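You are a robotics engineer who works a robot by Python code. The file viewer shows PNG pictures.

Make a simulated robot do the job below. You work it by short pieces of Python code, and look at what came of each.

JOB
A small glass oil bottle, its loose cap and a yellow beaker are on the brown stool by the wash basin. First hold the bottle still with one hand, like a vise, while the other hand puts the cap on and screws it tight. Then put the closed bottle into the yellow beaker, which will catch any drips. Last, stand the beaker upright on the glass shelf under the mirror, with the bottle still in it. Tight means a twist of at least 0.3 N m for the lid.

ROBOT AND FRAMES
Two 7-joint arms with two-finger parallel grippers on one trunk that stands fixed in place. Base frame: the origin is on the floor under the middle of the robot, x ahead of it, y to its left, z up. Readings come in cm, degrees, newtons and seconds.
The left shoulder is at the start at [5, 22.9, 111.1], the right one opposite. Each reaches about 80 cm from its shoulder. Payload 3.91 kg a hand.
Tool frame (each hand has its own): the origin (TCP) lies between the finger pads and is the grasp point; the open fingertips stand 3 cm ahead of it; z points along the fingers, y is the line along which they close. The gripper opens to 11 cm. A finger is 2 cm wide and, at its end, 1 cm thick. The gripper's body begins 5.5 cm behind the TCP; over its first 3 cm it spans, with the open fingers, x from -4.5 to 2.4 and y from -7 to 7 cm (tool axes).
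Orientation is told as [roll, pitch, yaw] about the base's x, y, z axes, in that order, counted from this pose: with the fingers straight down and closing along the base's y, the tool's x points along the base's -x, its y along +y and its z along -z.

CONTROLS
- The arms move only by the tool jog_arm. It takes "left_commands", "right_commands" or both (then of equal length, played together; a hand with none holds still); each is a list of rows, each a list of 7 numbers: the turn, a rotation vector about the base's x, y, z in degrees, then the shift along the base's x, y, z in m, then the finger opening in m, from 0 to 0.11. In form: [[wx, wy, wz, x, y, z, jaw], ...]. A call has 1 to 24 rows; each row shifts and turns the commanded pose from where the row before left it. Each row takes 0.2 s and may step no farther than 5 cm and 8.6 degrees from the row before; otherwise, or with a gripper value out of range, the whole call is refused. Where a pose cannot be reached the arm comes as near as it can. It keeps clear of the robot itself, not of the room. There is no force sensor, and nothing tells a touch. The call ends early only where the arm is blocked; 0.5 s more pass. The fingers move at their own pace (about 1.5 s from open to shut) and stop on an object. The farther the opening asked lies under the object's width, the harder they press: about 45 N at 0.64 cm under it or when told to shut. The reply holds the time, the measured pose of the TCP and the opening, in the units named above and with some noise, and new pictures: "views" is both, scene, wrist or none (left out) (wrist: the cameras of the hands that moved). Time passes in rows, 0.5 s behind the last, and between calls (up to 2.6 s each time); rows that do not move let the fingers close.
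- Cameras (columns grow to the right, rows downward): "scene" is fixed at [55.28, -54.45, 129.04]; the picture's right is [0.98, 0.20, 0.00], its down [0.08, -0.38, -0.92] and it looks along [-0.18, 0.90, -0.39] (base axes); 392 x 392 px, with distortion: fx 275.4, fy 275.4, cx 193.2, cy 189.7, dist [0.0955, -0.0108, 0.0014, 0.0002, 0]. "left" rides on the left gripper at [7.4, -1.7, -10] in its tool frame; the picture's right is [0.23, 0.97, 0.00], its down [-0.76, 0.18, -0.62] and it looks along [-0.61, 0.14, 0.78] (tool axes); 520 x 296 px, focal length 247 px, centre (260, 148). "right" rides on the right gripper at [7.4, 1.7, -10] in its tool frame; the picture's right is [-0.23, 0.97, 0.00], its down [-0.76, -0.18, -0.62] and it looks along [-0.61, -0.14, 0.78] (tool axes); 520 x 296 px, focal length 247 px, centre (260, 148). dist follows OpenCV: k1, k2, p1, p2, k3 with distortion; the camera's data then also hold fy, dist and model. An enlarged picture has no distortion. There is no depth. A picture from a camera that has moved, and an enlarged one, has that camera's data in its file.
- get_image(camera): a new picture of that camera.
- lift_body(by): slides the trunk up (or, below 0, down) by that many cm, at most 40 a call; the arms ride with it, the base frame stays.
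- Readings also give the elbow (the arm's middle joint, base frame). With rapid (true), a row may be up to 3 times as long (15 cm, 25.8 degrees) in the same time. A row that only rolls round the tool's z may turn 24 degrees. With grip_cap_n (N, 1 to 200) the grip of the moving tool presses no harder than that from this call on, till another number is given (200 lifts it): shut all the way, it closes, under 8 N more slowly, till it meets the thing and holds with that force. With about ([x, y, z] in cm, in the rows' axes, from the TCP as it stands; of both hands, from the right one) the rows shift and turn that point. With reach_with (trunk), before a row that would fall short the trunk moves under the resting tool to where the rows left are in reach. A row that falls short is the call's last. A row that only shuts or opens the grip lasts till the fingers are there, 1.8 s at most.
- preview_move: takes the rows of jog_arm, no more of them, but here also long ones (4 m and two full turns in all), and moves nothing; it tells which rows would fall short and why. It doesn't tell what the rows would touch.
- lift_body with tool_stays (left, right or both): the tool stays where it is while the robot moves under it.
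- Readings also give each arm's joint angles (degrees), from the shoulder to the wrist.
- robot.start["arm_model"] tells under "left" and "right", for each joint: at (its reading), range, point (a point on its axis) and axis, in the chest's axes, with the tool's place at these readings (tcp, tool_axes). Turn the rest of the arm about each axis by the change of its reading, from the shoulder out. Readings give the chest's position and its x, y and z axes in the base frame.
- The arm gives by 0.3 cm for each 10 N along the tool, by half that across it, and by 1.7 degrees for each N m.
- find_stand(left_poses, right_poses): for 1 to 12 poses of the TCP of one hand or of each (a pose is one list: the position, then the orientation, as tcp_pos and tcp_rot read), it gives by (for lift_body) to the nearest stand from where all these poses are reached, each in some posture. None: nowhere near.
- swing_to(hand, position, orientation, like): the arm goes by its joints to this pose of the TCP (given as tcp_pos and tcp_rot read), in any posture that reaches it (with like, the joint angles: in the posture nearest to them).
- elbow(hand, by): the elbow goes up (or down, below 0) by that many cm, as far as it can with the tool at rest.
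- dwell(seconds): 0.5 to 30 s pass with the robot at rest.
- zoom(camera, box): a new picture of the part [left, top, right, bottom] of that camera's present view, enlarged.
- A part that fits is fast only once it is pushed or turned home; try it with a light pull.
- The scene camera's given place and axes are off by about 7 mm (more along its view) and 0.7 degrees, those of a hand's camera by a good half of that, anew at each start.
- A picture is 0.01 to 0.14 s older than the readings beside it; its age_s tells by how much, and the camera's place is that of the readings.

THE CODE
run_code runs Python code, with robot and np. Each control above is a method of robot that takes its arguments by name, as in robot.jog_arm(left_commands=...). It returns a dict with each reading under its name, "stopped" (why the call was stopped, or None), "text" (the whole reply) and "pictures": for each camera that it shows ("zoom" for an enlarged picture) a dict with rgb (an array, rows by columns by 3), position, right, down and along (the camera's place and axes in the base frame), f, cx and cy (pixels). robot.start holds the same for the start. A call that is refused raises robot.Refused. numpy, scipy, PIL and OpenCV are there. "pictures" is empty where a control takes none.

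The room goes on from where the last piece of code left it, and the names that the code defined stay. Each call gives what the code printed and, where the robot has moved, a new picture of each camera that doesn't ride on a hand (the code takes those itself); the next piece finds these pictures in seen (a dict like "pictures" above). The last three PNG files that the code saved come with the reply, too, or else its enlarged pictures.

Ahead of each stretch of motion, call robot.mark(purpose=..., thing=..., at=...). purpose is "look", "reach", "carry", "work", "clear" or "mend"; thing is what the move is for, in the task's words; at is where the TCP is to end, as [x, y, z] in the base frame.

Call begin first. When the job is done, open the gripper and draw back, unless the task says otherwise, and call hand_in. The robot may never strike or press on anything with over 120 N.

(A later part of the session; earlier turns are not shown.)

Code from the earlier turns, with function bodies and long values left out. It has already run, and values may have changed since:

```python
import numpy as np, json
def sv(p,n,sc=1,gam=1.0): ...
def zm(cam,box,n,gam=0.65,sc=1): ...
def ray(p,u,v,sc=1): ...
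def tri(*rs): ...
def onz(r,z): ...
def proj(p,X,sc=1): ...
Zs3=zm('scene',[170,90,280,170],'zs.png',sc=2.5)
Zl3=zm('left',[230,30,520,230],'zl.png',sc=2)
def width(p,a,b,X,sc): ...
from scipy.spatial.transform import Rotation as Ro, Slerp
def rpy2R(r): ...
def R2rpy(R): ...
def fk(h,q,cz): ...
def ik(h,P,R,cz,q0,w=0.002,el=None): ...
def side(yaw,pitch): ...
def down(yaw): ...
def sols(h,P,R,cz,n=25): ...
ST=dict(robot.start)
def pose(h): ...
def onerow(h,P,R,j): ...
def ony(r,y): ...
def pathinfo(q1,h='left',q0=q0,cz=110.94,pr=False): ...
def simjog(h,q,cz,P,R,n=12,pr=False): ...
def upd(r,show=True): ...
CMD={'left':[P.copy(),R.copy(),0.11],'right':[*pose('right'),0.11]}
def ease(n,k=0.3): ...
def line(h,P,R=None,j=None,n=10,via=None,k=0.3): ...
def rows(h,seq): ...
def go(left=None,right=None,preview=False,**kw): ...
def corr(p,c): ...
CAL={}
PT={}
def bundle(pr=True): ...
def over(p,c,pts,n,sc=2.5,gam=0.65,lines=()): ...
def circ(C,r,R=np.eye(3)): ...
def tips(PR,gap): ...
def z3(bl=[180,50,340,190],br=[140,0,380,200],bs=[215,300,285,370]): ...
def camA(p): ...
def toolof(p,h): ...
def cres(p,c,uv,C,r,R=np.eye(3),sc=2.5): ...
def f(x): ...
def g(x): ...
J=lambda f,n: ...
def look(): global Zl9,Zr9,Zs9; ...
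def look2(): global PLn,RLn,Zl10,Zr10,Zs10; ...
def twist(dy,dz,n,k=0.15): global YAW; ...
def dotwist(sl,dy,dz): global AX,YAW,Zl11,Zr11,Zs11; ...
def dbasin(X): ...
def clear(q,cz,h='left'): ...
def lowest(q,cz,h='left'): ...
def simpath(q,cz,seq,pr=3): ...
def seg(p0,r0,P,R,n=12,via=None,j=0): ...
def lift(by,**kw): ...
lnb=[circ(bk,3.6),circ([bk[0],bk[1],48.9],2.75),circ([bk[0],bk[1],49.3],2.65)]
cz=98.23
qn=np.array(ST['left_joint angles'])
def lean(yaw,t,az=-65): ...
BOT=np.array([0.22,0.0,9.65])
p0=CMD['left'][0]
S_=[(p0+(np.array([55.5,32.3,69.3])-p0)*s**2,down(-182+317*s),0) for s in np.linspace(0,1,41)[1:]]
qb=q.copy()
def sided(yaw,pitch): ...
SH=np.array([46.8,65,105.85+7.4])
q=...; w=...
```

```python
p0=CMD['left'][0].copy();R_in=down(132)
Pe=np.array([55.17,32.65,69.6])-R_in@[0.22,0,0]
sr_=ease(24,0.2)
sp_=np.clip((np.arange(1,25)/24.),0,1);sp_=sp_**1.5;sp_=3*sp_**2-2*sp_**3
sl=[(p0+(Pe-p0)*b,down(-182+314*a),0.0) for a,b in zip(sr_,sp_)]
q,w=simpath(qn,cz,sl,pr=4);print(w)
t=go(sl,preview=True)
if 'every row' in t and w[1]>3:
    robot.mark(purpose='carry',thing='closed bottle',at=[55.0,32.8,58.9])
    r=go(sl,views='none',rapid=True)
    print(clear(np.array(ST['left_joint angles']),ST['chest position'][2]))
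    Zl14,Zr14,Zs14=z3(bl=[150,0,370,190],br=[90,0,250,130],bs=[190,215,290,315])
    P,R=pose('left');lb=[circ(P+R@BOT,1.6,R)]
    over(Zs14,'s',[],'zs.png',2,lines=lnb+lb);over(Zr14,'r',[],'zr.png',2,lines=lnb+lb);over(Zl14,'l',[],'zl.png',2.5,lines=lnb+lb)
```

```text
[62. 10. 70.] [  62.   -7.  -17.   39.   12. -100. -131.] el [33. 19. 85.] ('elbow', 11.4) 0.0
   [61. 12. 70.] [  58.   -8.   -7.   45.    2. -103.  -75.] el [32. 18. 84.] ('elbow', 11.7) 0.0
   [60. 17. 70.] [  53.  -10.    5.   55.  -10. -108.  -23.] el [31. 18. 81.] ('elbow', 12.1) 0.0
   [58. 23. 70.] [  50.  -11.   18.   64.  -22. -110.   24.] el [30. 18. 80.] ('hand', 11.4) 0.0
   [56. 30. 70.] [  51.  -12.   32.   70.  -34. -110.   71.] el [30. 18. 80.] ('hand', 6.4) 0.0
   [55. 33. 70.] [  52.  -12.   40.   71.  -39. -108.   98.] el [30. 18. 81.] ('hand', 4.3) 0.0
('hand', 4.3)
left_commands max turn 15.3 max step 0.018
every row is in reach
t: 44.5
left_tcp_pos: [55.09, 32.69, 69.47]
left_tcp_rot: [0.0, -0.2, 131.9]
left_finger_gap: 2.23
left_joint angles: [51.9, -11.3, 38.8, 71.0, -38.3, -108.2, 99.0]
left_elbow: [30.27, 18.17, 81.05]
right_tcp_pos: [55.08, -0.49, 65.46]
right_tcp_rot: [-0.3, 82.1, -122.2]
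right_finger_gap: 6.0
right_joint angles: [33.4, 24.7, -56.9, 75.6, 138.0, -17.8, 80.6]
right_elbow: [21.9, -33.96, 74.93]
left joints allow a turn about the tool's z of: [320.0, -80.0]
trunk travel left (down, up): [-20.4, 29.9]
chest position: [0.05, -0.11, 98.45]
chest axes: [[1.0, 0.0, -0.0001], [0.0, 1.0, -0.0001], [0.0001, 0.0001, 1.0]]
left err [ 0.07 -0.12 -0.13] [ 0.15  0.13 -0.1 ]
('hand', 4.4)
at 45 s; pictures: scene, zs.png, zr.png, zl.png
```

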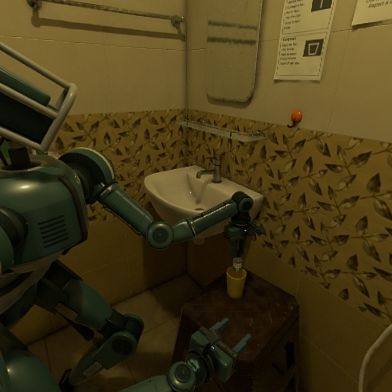

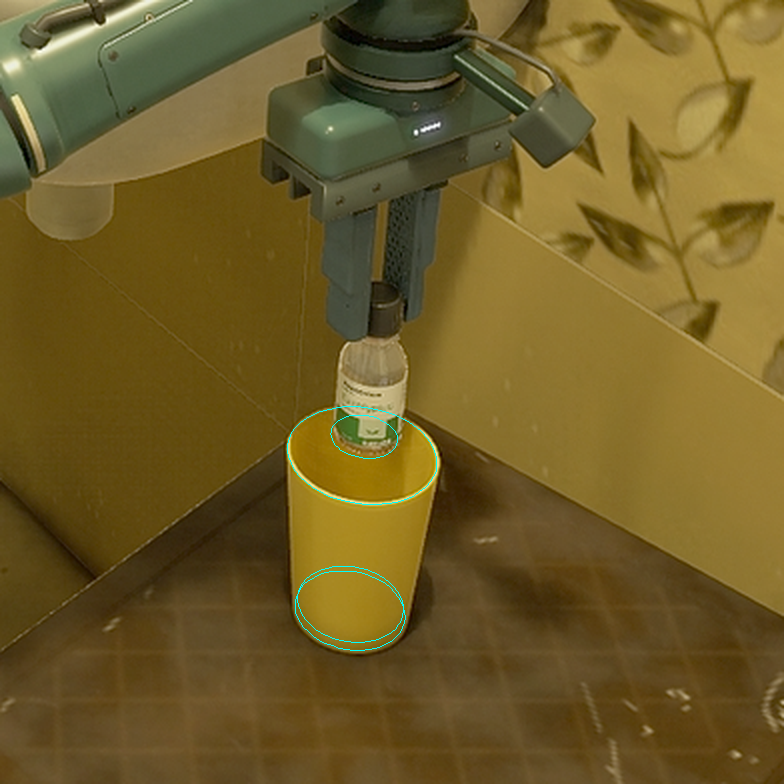

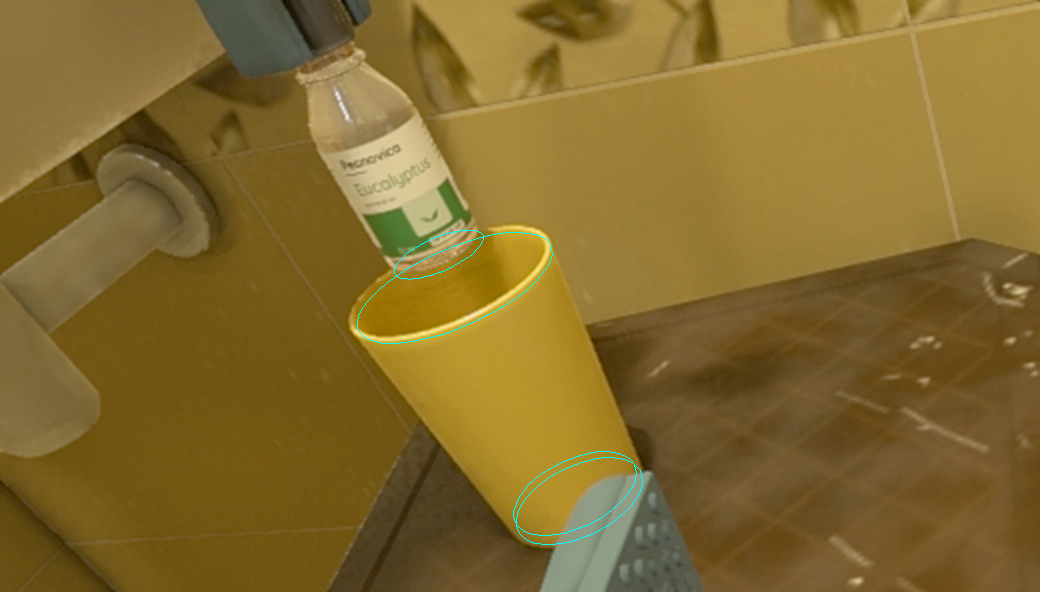

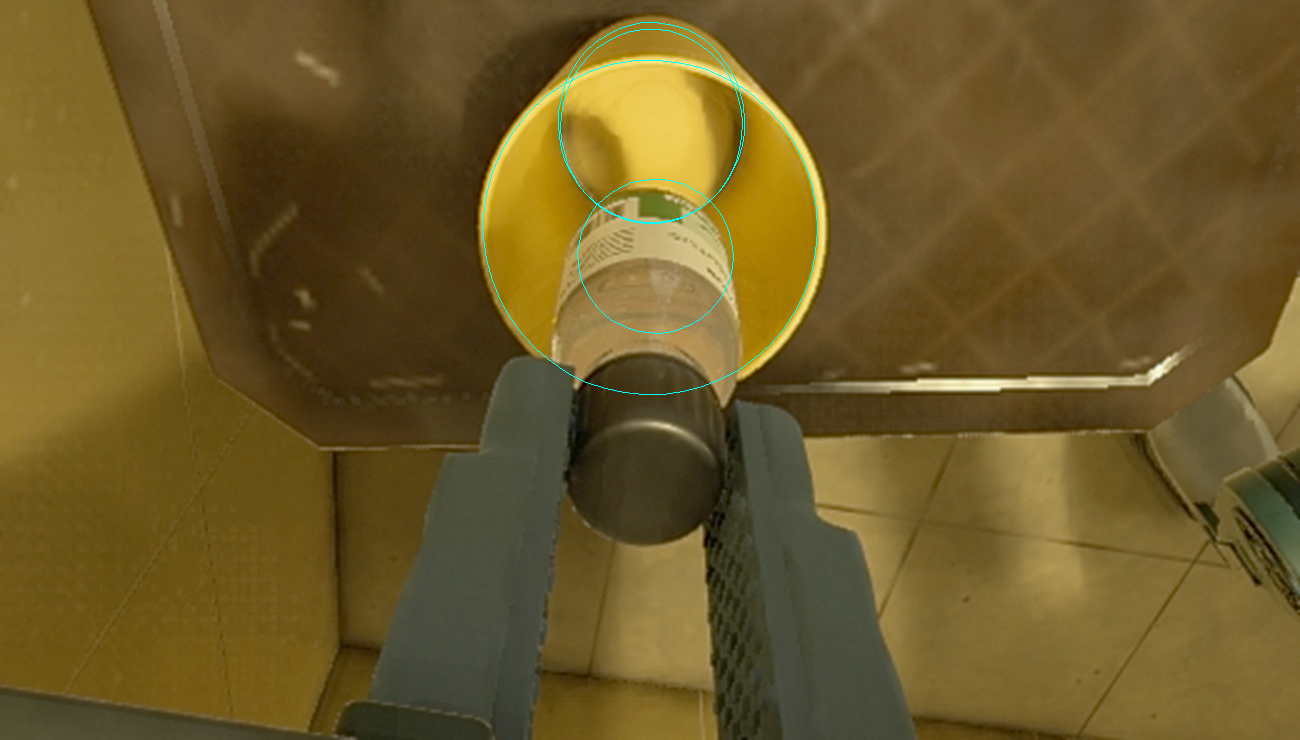

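```python
Pf=CMD['left'][0].copy();Pf[2]=58.72;Pf[:2]+=[-0.03,0.03]
p0=CMD['left'][0].copy()
fr=[0.04,0.14,0.29,0.46,0.62,0.76,0.86,0.93,0.97,0.99,1.0]
sl=[(p0+(Pf-p0)*s,R_in,0.0) for s in fr]
robot.mark(purpose='carry',thing='closed bottle',at=Pf.round(1).tolist())
r=go(sl,views='none')
print(clear(np.array(ST['left_joint angles']),ST['chest position'][2]))
Zl15,Zr15,Zs15=z3(bl=[150,20,370,210],br=[90,0,250,130],bs=[205,240,275,310])
print(toolof(Zl15,'left')[0])
over(Zs15,'s',[],'zs.png',2,lines=lnb);over(Zr15,'r',[],'zr.png',2,lines=lnb);over(Zl15,'l',[],'zl.png',2.5,lines=lnb)
```

```text
t: 46.8
left_tcp_pos: [55.01, 32.91, 58.99]
left_tcp_rot: [0.0, -0.2, 131.8]
left_finger_gap: 2.23
left_joint angles: [46.3, -9.1, 42.0, 58.9, -34.6, -92.6, 102.9]
left_elbow: [28.2, 19.07, 78.22]
right_tcp_pos: [55.07, -0.5, 65.5]
right_tcp_rot: [-0.1, 82.1, -122.1]
right_finger_gap: 6.0
right_joint angles: [33.4, 24.7, -56.9, 75.6, 138.0, -17.9, 80.6]
right_elbow: [21.9, -33.96, 74.93]
left joints allow a turn about the tool's z of: [310.0, -80.0]
trunk travel left (down, up): [-20.4, 29.9]
chest position: [0.02, -0.13, 98.46]
chest axes: [[1.0, 0.0, 0.0004], [0.0, 1.0, 0.0002], [-0.0004, -0.0002, 1.0]]
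left err [0.02 0.07 0.27] [ 0.15  0.13 -0.2 ]
('fore', 4.0)
[55.1035902  32.87749517 59.01167938]
at 47 s; pictures: scene, zs.png, zr.png, zl.png
```

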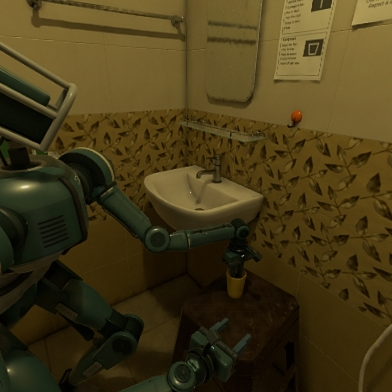

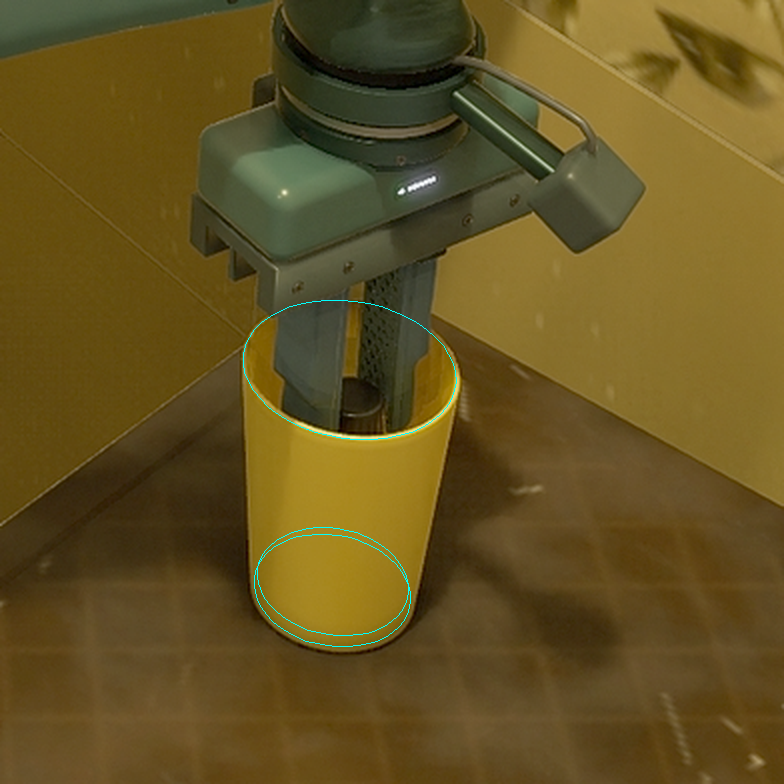

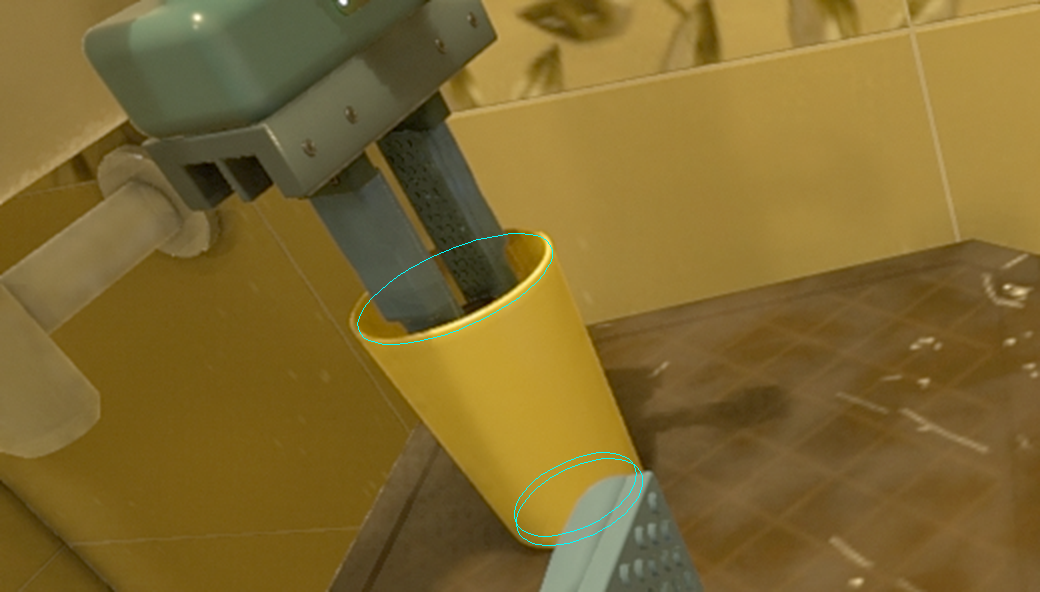

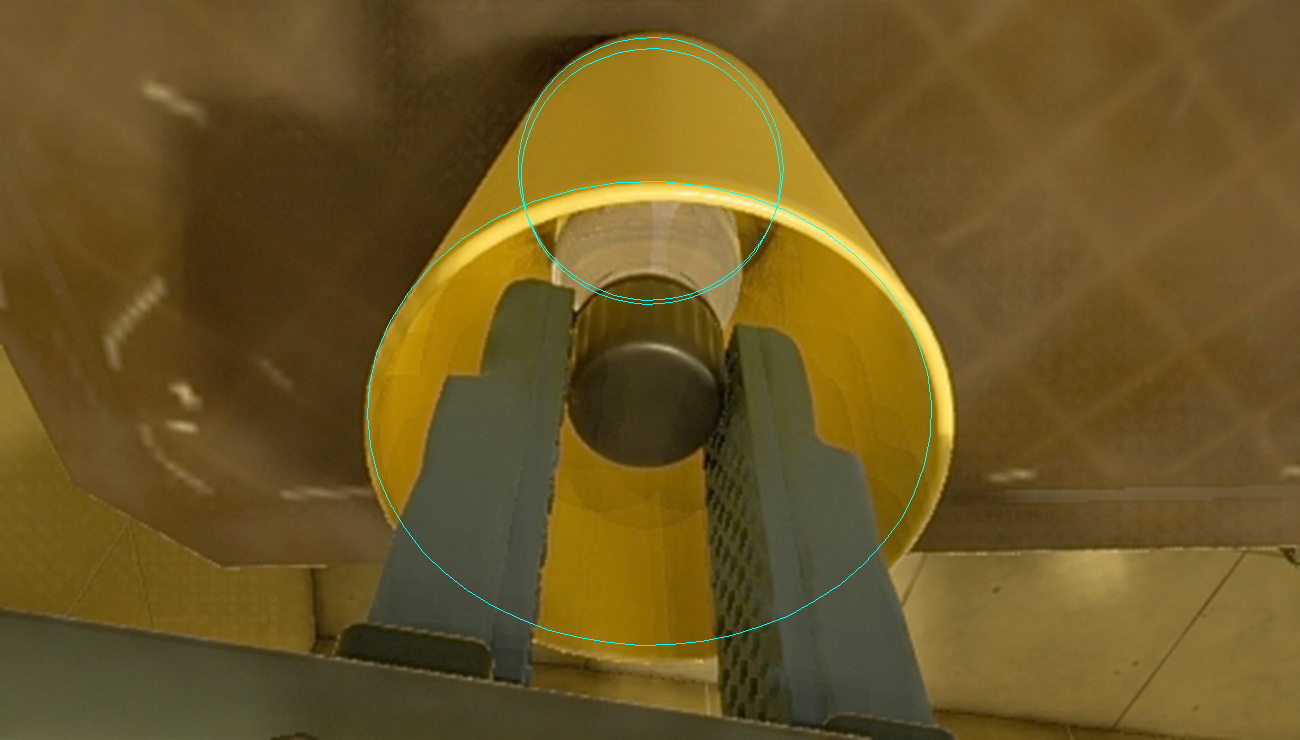

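```python
BKc=np.array([55.05,32.70]);p0=CMD['left'][0].copy()+[0,0,0.3]
Pg=np.array([*BKc,56.3]);Rg=sided(42,45)
s1=[(p0,R_in,0.0),(p0,R_in,0.028)]+[(p0+[0,0,d],R_in,0.028) for d in (0.5,1.6,3.0,4.1)]
n=18;a=ease(n,0.25)
zs=np.interp(np.arange(1,n+1),[0,1,3,6,9,12,15,17,18],[p0[2]+4.1,63.6,63.8,63.6,62.3,59.9,57.5,56.5,56.3])
s2=[(np.array([*(p0[:2]+(BKc-p0[:2])*s),z]),sided(132-90*s,90-45*s),0.028 if i==0 else 0.098) for i,(s,z) in enumerate(zip(a,zs))]
sl=s1+s2
q,w=simpath(np.array(ST['left_joint angles']),98.45,sl,pr=4);print(w)
t=go(sl,preview=True)
if 'every row' in t and w[1]>2.5:
    robot.mark(purpose='clear',thing='closed bottle',at=(p0+[0,0,4.1]).round(1).tolist())
    r=go(s1,views='none')
    Zl16=robot.zoom(camera='left',box=[150,0,370,210])['pictures']['zoom'];over(Zl16,'l',[],'zl.png',2,lines=lnb)
```

```text
[55. 33. 61.] [ 47. -10.  42.  62. -35. -95. 102.] el [28. 19. 78.] ('fore', 4.1) 0.0
   [55. 33. 64.] [  48.  -10.   39.   65.  -37. -100.   98.] el [29. 19. 79.] ('fore', 4.8) 0.0
   [55. 33. 64.] [  45.   -9.   29.   63.  -40. -100.   82.] el [28. 19. 78.] ('hand', 6.6) 0.0
   [55. 33. 62.] [ 36.  -9.  18.  69. -42. -91.  65.] el [25. 18. 75.] ('hand', 6.4) 0.0
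   [55. 33. 58.] [ 23.  -7.   9.  77. -38. -74.  51.] el [19. 20. 71.] ('hand', 6.3) 0.0
   [55. 33. 56.] [ 15.  -2.   4.  80. -34. -60.  45.] el [15. 22. 69.] ('hand', 5.6) 0.0
('fore', 4.0)
left_commands max turn 6.8 max step 0.014
every row is in reach
t: 48.7
left_tcp_pos: [55.16, 32.74, 63.3]
left_tcp_rot: [0.1, -0.1, 131.8]
left_finger_gap: 2.85
left_joint angles: [47.8, -10.7, 40.8, 65.4, -36.0, -99.4, 101.0]
left_elbow: [28.72, 18.16, 79.03]
right_tcp_pos: [55.08, -0.49, 65.46]
right_tcp_rot: [-0.2, 82.1, -122.1]
right_finger_gap: 6.0
right_joint angles: [33.4, 24.7, -56.9, 75.6, 138.0, -17.9, 80.6]
right_elbow: [21.9, -33.96, 74.93]
left joints allow a turn about the tool's z of: [320.0, -80.0]
trunk travel left (down, up): [-20.4, 29.9]
chest position: [0.05, -0.11, 98.45]
chest axes: [[1.0, 0.0, 0.0], [0.0, 1.0, 0.0], [0.0, 0.0, 1.0]]
left err [ 0.17 -0.1   0.18] [ 0.01  0.14 -0.2 ]
at 49 s; pictures: scene, zl.png
```

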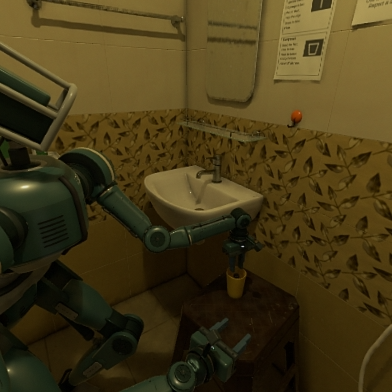

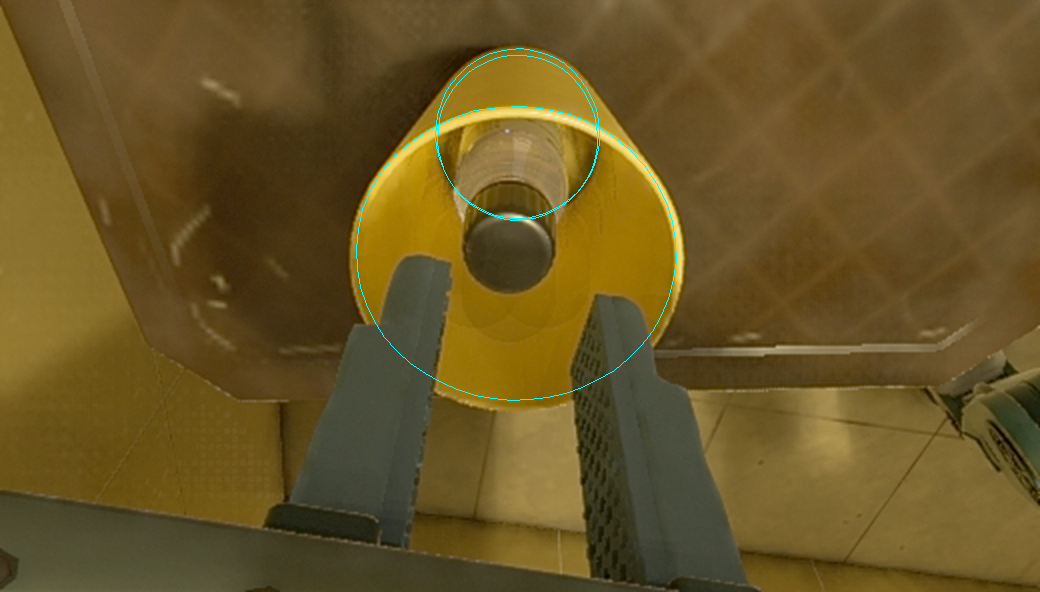

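```python
s2[0]=(s2[0][0],s2[0][1],0.098)
robot.mark(purpose='reach',thing='yellow beaker',at=Pg.round(1).tolist())
r=go(s2,views='none')
print(clear(np.array(ST['left_joint angles']),ST['chest position'][2]))
Zl17,Zr17,Zs17=z3(bl=[0,0,520,296],br=[90,0,250,130],bs=[195,240,275,320])
over(Zs17,'s',[],'zs.png',2,lines=lnb);over(Zr17,'r',[],'zr.png',2,lines=lnb);over(Zl17,'l',tips(pose('left'),9.8),'zl.png',2,lines=lnb)
```

```text
t: 52.5
left_tcp_pos: [55.07, 32.77, 56.17]
left_tcp_rot: [0.3, -45.0, 41.8]
left_finger_gap: 9.78
left_joint angles: [15.3, -3.1, 5.4, 79.7, -34.2, -59.8, 44.2]
left_elbow: [15.22, 21.54, 69.08]
right_tcp_pos: [55.08, -0.49, 65.47]
right_tcp_rot: [0.0, 82.0, -122.1]
right_finger_gap: 6.0
right_joint angles: [33.4, 24.7, -56.9, 75.6, 138.0, -17.9, 80.6]
right_elbow: [21.9, -33.96, 74.93]
left joints allow a turn about the tool's z of: [0.0, -10.0]
trunk travel left (down, up): [-20.4, 29.9]
chest position: [0.05, -0.11, 98.45]
chest axes: [[1.0, 0.0, 0.0], [0.0, 1.0, -0.0001], [0.0, 0.0001, 1.0]]
left err [ 0.02  0.07 -0.13] [0.16 0.14 0.01]
('hand', 5.6)
at 53 s; pictures: scene, zs.png, zr.png, zl.png
```

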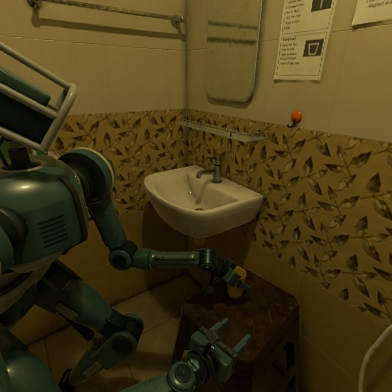

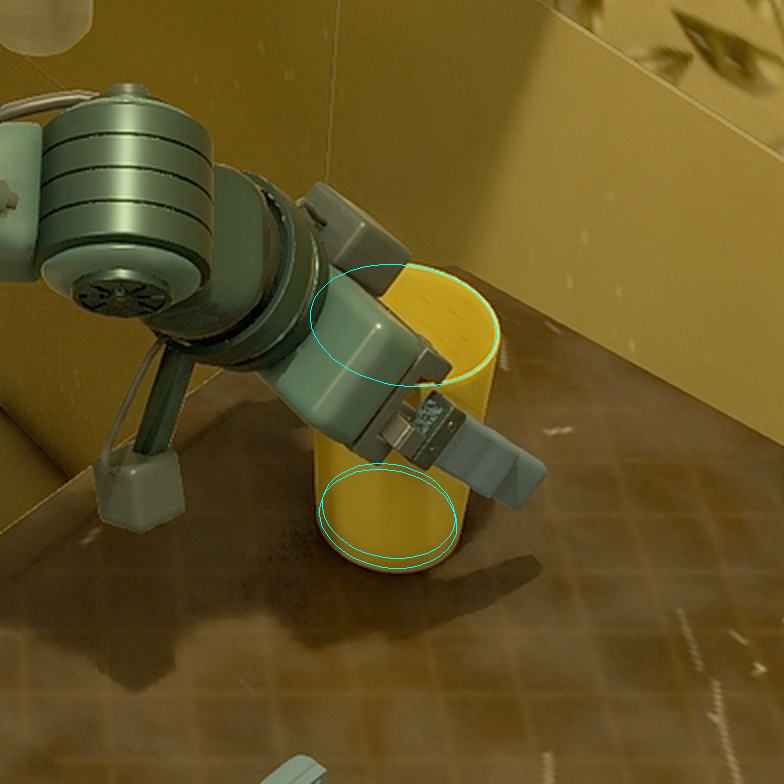

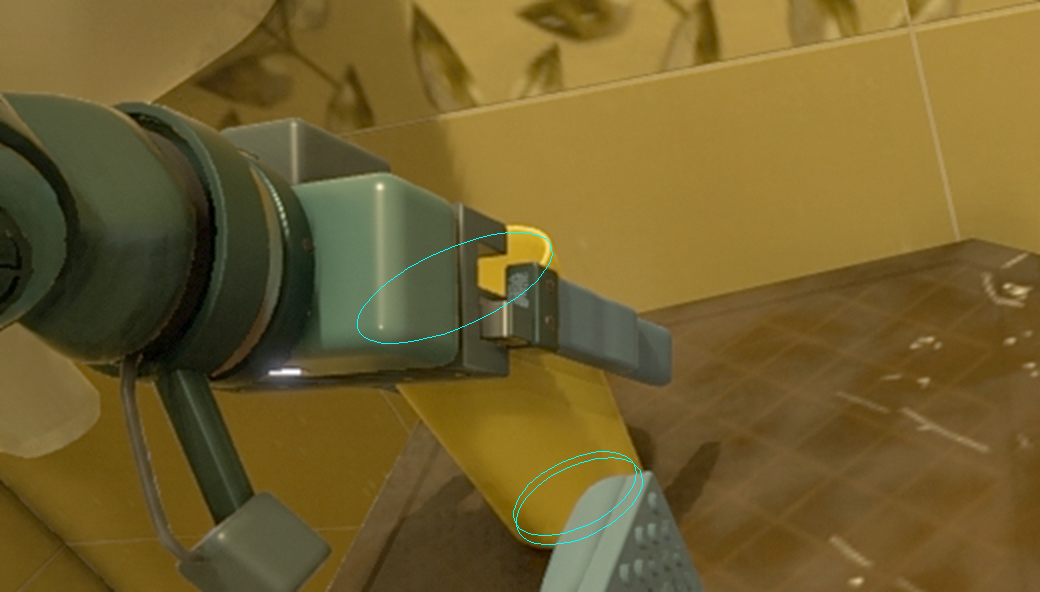

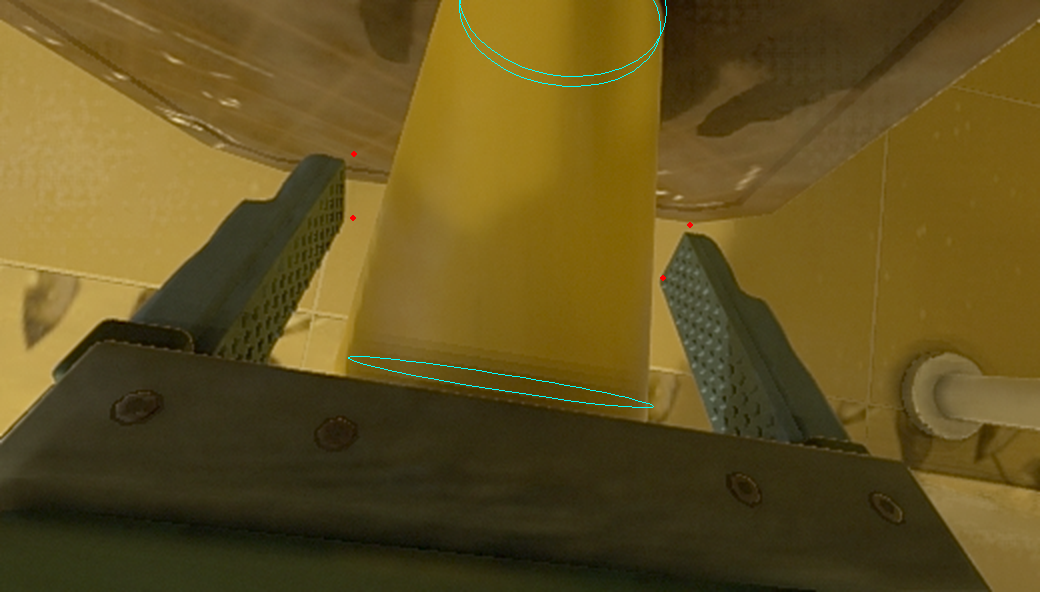

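```python
robot.mark(purpose='reach',thing='yellow beaker',at=Pg.round(1).tolist())
r=go([(Pg,Rg,0.0)],views='none',grip_cap_n=25)
PgM=pose('left')[0]
Zs18=robot.zoom(camera='scene',box=[195,110,275,160])['pictures']['zoom']
nW=np.array([1,1,0])/np.sqrt(2);tW=np.array([-1,1,0])/np.sqrt(2)
def nt(X): return np.round([X@nW,X@tW,X[2]],2)
Lq=corr(Zl3,CAL['l']);Sq=corr(Zs3,CAL['s'])
for nm,uv,z in [('front',(229,412),105.8),('front',(600,243),105.8),('front',(1038,38),105.8),('back',(450,467),105.8),('back',(750,350),105.8),('back',(1038,245),105.8),('rail',(251,440),108.1),('rail',(500,327),108.1),('rail',(1038,90),108.1),('bracket',(392,467),106.3)]: print(nm,nt(onz(ray(Lq,*uv,2),z)))
for nm,uv in [('backright',(862,557)),('frontleft',(62,423)),('frontright',(672,588))]: print(nm,nt(onz(ray(Sq,*uv,2.5),105.8)))
def onn(r,n):
    o,d=r;return o+d*(n-o@nW)/(d@nW)
print('basin corner',nt(PT['basin']),'tap',nt(PT['tap']))
for uv in [(650,222),(380,195),(745,60),(322,60)]: print('mirror',nt(onn(ray(Sq,*uv,2.5),82.8)))
sv(Zs18,'zs.png',2.5,0.65)
```

```text
t: 54.3
left_tcp_pos: [55.08, 32.76, 56.19]
left_tcp_rot: [0.1, -45.1, 41.8]
left_finger_gap: 7.02
left_joint angles: [15.3, -3.1, 5.3, 79.7, -34.3, -59.8, 44.2]
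left_elbow: [15.22, 21.54, 69.08]
right_tcp_pos: [55.08, -0.49, 65.47]
right_tcp_rot: [-0.1, 82.1, -122.1]
right_finger_gap: 6.0
right_joint angles: [33.4, 24.7, -56.9, 75.6, 138.0, -17.9, 80.6]
right_elbow: [21.9, -33.96, 74.93]
left joints allow a turn about the tool's z of: [0.0, -10.0]
trunk travel left (down, up): [-20.4, 29.9]
chest position: [0.05, -0.11, 98.45]
chest axes: [[1.0, 0.0, 0.0], [0.0, 1.0, 0.0], [0.0, 0.0, 1.0]]
left err [ 0.03  0.06 -0.11] [ 0.12 -0.03 -0.13]
front [ 73.32  -4.16 105.8 ]
front [ 73.51  18.47 105.8 ]
front [ 73.4   37.14 105.8 ]
back [ 85.02   5.3  105.8 ]
back [ 84.97  23.68 105.8 ]
back [ 85.45  37.41 105.8 ]
rail [ 74.12  -3.03 108.1 ]
rail [ 73.96  12.35 108.1 ]
rail [ 74.08  35.57 108.1 ]
bracket [ 82.49   2.29 106.3 ]
backright [ 84.24  -4.63 105.8 ]
frontleft [ 73.05  44.87 105.8 ]
frontright [ 73.09  -4.45 105.8 ]
basin corner [84.97 -5.49 81.25] tap [80.3  20.36 93.8 ]
mirror [ 82.8    8.55 118.89]
mirror [ 82.8   28.64 118.75]
mirror [ 82.8    3.42 125.88]
mirror [ 82.8   33.92 125.13]
at 54 s; pictures: scene, zs.png
```

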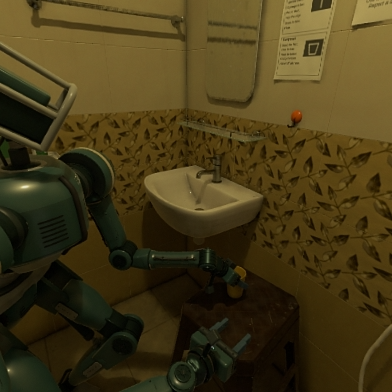

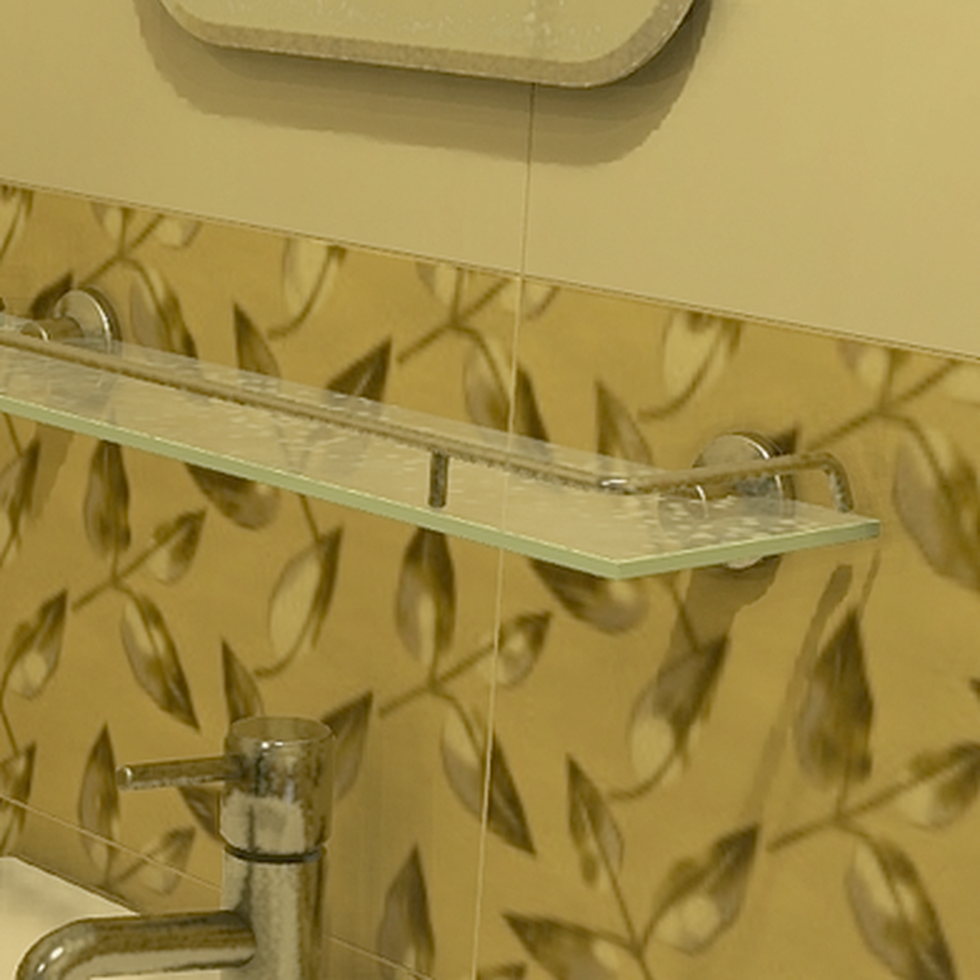

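```python
def W(n,t,z): return n*nW+t*tW+np.array([0,0,z])
def bez(ctl,fr):
    u=np.linspace(0,1,400);c=[np.outer(np.ones_like(u),p) for p in ctl]
    while len(c)>1: c=[a+(b-a)*u[:,None] for a,b in zip(c[:-1],c[1:])]
    c=c[0];L=np.r_[0,np.cumsum(np.linalg.norm(np.diff(c,axis=0),axis=1))];print('length',L[-1].round(1))
    return [np.array([np.interp(f*L[-1],L,c[:,k]) for k in range(3)]) for f in fr]
Rs=sided(45,45);Ph=W(68,11.5,117.3)
fr=ease(24,0.2)
pts=bez([Pg,Pg+[0.8,-1.5,25],np.array([54,30,106.]),W(60,2,117.3),Ph],fr)
sl=[(p,sided(42+3*f,45),0.0) for p,f in zip(pts,fr)]
q,w=simpath(np.array(ST['left_joint angles']),98.45,sl,pr=3);print(w)
print('beaker-basin',[round(min(dbasin(p+[0,0,dz]) for dz in(-7.4,-3,2.5))-3.75,1) for p in pts]);print('n',[round(p@nW,1) for p in pts])
t=go(sl,preview=True)
```

```text
length 75.3
   [55. 32. 61.] [ 17.  -4.   5.  88. -33. -68.  39.] el [16. 21. 69.] ('hand', 4.7) 0.0
   [55. 32. 72.] [ 23.  -5.   5. 100. -33. -84.  30.] el [19. 20. 71.] ('hand', 2.7) 0.0
   [54. 32. 83.] [  35.   -5.    4.  107.  -34. -101.   21.] el [24. 20. 74.] ('hand', 1.6) 0.0
   [52. 34. 94.] [  50.   -3.    5.  109.  -37. -115.   11.] el [30. 21. 80.] ('elbow', 8.9) 0.0
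   [ 49.  37. 104.] [  69.  -12.   19.  107.  -56. -115.  -12.] el [34. 17. 89.] ('elbow', 13.7) 0.0
   [ 45.  43. 112.] [  87.   -9.   28.  101.  -65. -115.  -26.] el [36. 19. 99.] ('elbow', 17.4) 0.0
   [ 41.  51. 117.] [  99.    3.   33.   92.  -64. -114.  -34.] el [ 35.  26. 105.] ('elbow', 19.5) 0.0
   [ 40.  56. 117.] [ 103.    9.   35.   86.  -62. -111.  -36.] el [ 34.  29. 107.] ('elbow', 20.1) 0.0
('hand', 1.6)
beaker-basin [np.float64(10.4), np.float64(9.6), np.float64(8.7), np.float64(8.2), np.float64(7.5), np.float64(6.6), np.float64(5.6), np.float64(5.4), np.float64(5.0), np.float64(4.4), np.float64(3.8), np.float64(4.3), np.float64(6.0), np.float64(8.5), np.float64(11.2), np.float64(14.1), np.float64(16.8), np.float64(19.3), np.float64(21.4), np.float64(23.0), np.float64(24.1), np.float64(24.6), np.float64(24.7), np.float64(24.7)]
n [np.float64(62.0), np.float64(62.0), np.float64(61.9), np.float64(61.8), np.float64(61.7), np.float64(61.6), np.float64(61.4), np.float64(61.3), np.float64(61.1), np.float64(61.0), np.float64(60.9), np.float64(60.8), np.float64(60.8), np.float64(60.8), np.float64(60.9), np.float64(61.2), np.float64(61.5), np.float64(62.1), np.float64(62.9), np.float64(64.0), np.float64(65.3), np.float64(66.5), np.float64(67.4), np.float64(68.0)]
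left_commands max turn 0.1 max step 0.037
every row is in reach
at 54 s; pictures: scene
```

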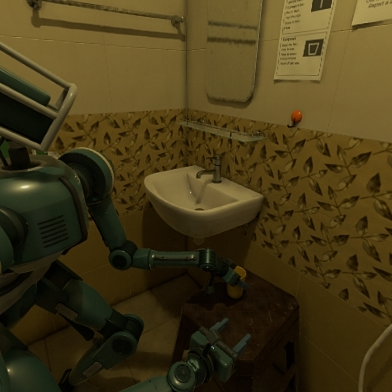

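```python
pts=bez([Pg,Pg+[1.5,-5,22],np.array([55,23,104.]),W(60,2,117.3),Ph],fr)
sl=[(p,sided(42+3*f,45),0.0) for p,f in zip(pts,fr)]
q,w=simpath(np.array(ST['left_joint angles']),98.45,sl,pr=3);print(w)
t=go(sl,preview=True)
if 'every row' in t and w[1]>3.5:
    robot.mark(purpose='carry',thing='yellow beaker',at=W(79,13,113.3).round(1).tolist())
    r=go(sl,views='none')
    Zl19,Zr19,Zs19=z3(bl=[0,0,520,296],br=[0,0,520,296],bs=[175,75,275,175])
    shl=[[W(73.35,-4.4,105.8),W(73.35,45,105.8),W(84.8,45,105.8),W(84.8,-4.4,105.8),W(73.35,-4.4,105.8)],[W(74.05,-3.3,108.1),W(74.05,44,108.1)]]
    P,R=pose('left');lb=[circ(P+[0,0,-7.4],2.8),circ(P+[0,0,2.45],3.65)]
    over(Zs19,'s',[],'zs.png',2.5,lines=shl+lb);over(Zl19,'l',[],'zl.png',2.5,lines=[[W(73.35,t_,105.8) for t_ in np.linspace(-4.4,30,9)],[W(84.8,t_,105.8) for t_ in np.linspace(-4.4,30,9)],[W(74.05,t_,108.1) for t_ in np.linspace(-3.3,30,9)]]+lb)
```

```text
length 77.7
   [55. 32. 61.] [ 17.  -5.   5.  88. -34. -68.  40.] el [16. 20. 69.] ('hand', 5.4) 0.0
   [55. 30. 72.] [ 24.  -8.   3.  99. -36. -85.  31.] el [19. 19. 71.] ('hand', 4.7) 0.0
   [54. 29. 83.] [  35.   -9.    1.  106.  -39. -102.   23.] el [24. 18. 75.] ('hand', 4.2) 0.0
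   [52. 31. 94.] [  51.   -9.    4.  109.  -43. -115.   10.] el [30. 18. 81.] ('hand', 11.0) 0.0
   [ 49.  35. 104.] [  70.  -16.   18.  107.  -60. -115.  -12.] el [34. 15. 90.] ('elbow', 15.8) 0.0
   [ 45.  42. 112.] [  88.  -10.   28.  102.  -67. -115.  -27.] el [36. 18. 99.] ('elbow', 18.2) 0.0
   [ 41.  51. 117.] [  99.    2.   33.   92.  -65. -114.  -35.] el [ 35.  25. 105.] ('elbow', 19.6) 0.0
   [ 40.  56. 117.] [ 103.    9.   36.   86.  -62. -111.  -36.] el [ 34.  29. 107.] ('elbow', 20.2) 0.0
('hand', 4.2)
left_commands max turn 0.1 max step 0.038
every row is in reach
t: 59.6
left_tcp_pos: [39.89, 56.12, 117.22]
left_tcp_rot: [0.2, -45.1, 45.0]
left_finger_gap: 7.02
left_joint angles: [109.5, 1.0, 46.8, 85.8, -74.7, -100.9, -40.4]
left_elbow: [33.75, 24.79, 109.9]
right_tcp_pos: [55.08, -0.48, 65.46]
right_tcp_rot: [-0.2, 82.1, -122.1]
right_finger_gap: 6.0
right_joint angles: [33.3, 24.6, -56.8, 75.6, 137.9, -17.9, 80.7]
right_elbow: [21.9, -33.96, 74.93]
left joints allow a turn about the tool's z of: [130.0, -210.0]
trunk travel left (down, up): [-20.4, 29.9]
chest position: [0.06, -0.11, 98.47]
chest axes: [[1.0, 0.0, -0.0001], [0.0, 1.0, 0.0], [0.0001, 0.0, 1.0]]
left err [-0.06 -0.09 -0.08] [0.17 0.03 0.14]
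at 60 s; pictures: scene, zs.png, zl.png
```

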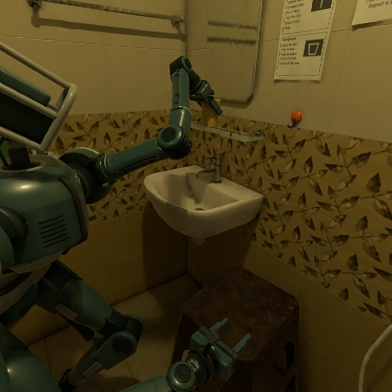

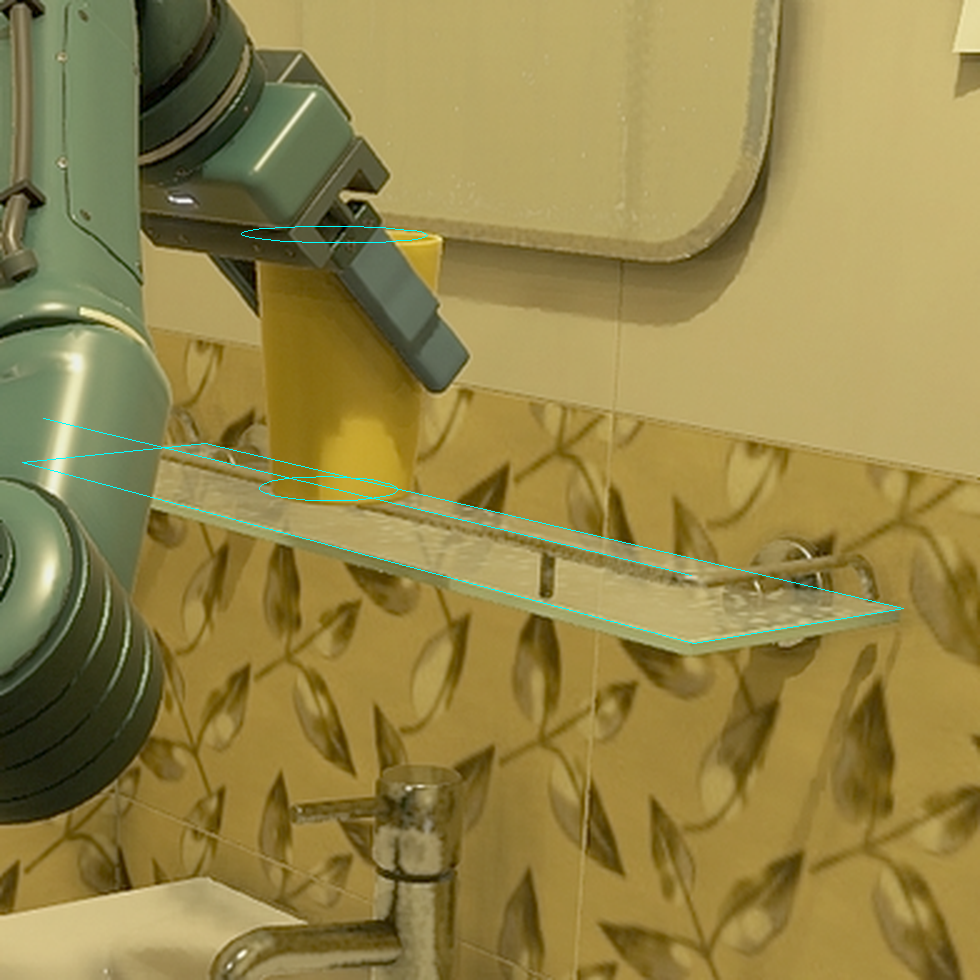

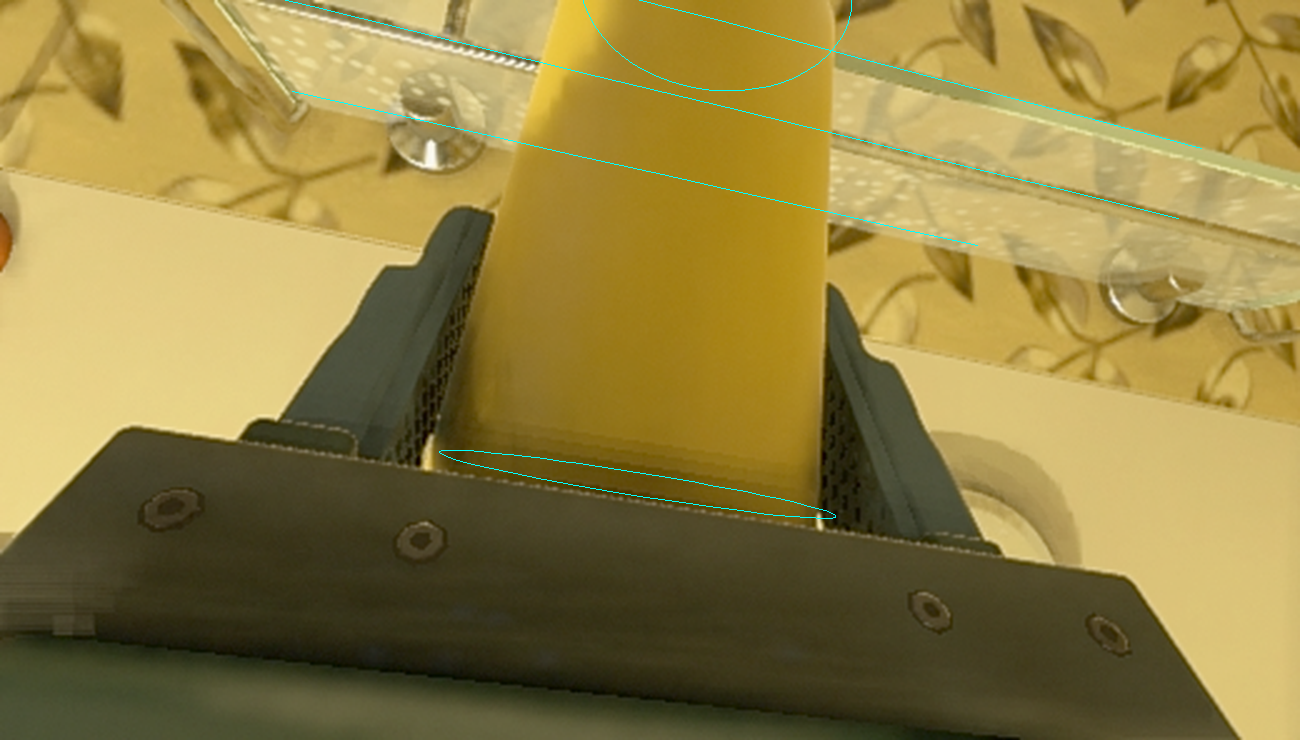

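```python
PL19=toolof(Zl19,'left');print(PL19[0],pose('left')[0])
Za19=robot.zoom(camera='left',box=[50,0,230,100])['pictures']['zoom']
Zb19=robot.zoom(camera='left',box=[320,15,520,230])['pictures']['zoom']
sv(Za19,'za.png',2.5,0.8);sv(Zb19,'zb.png',3,0.8);sv(Zs19,'zs.png',2.5,0.65)
```

```text
[ 40.19561845  56.1386303  117.3276531 ] [ 39.89  56.12 117.22]
at 60 s; pictures: za.png, zb.png, zs.png
```

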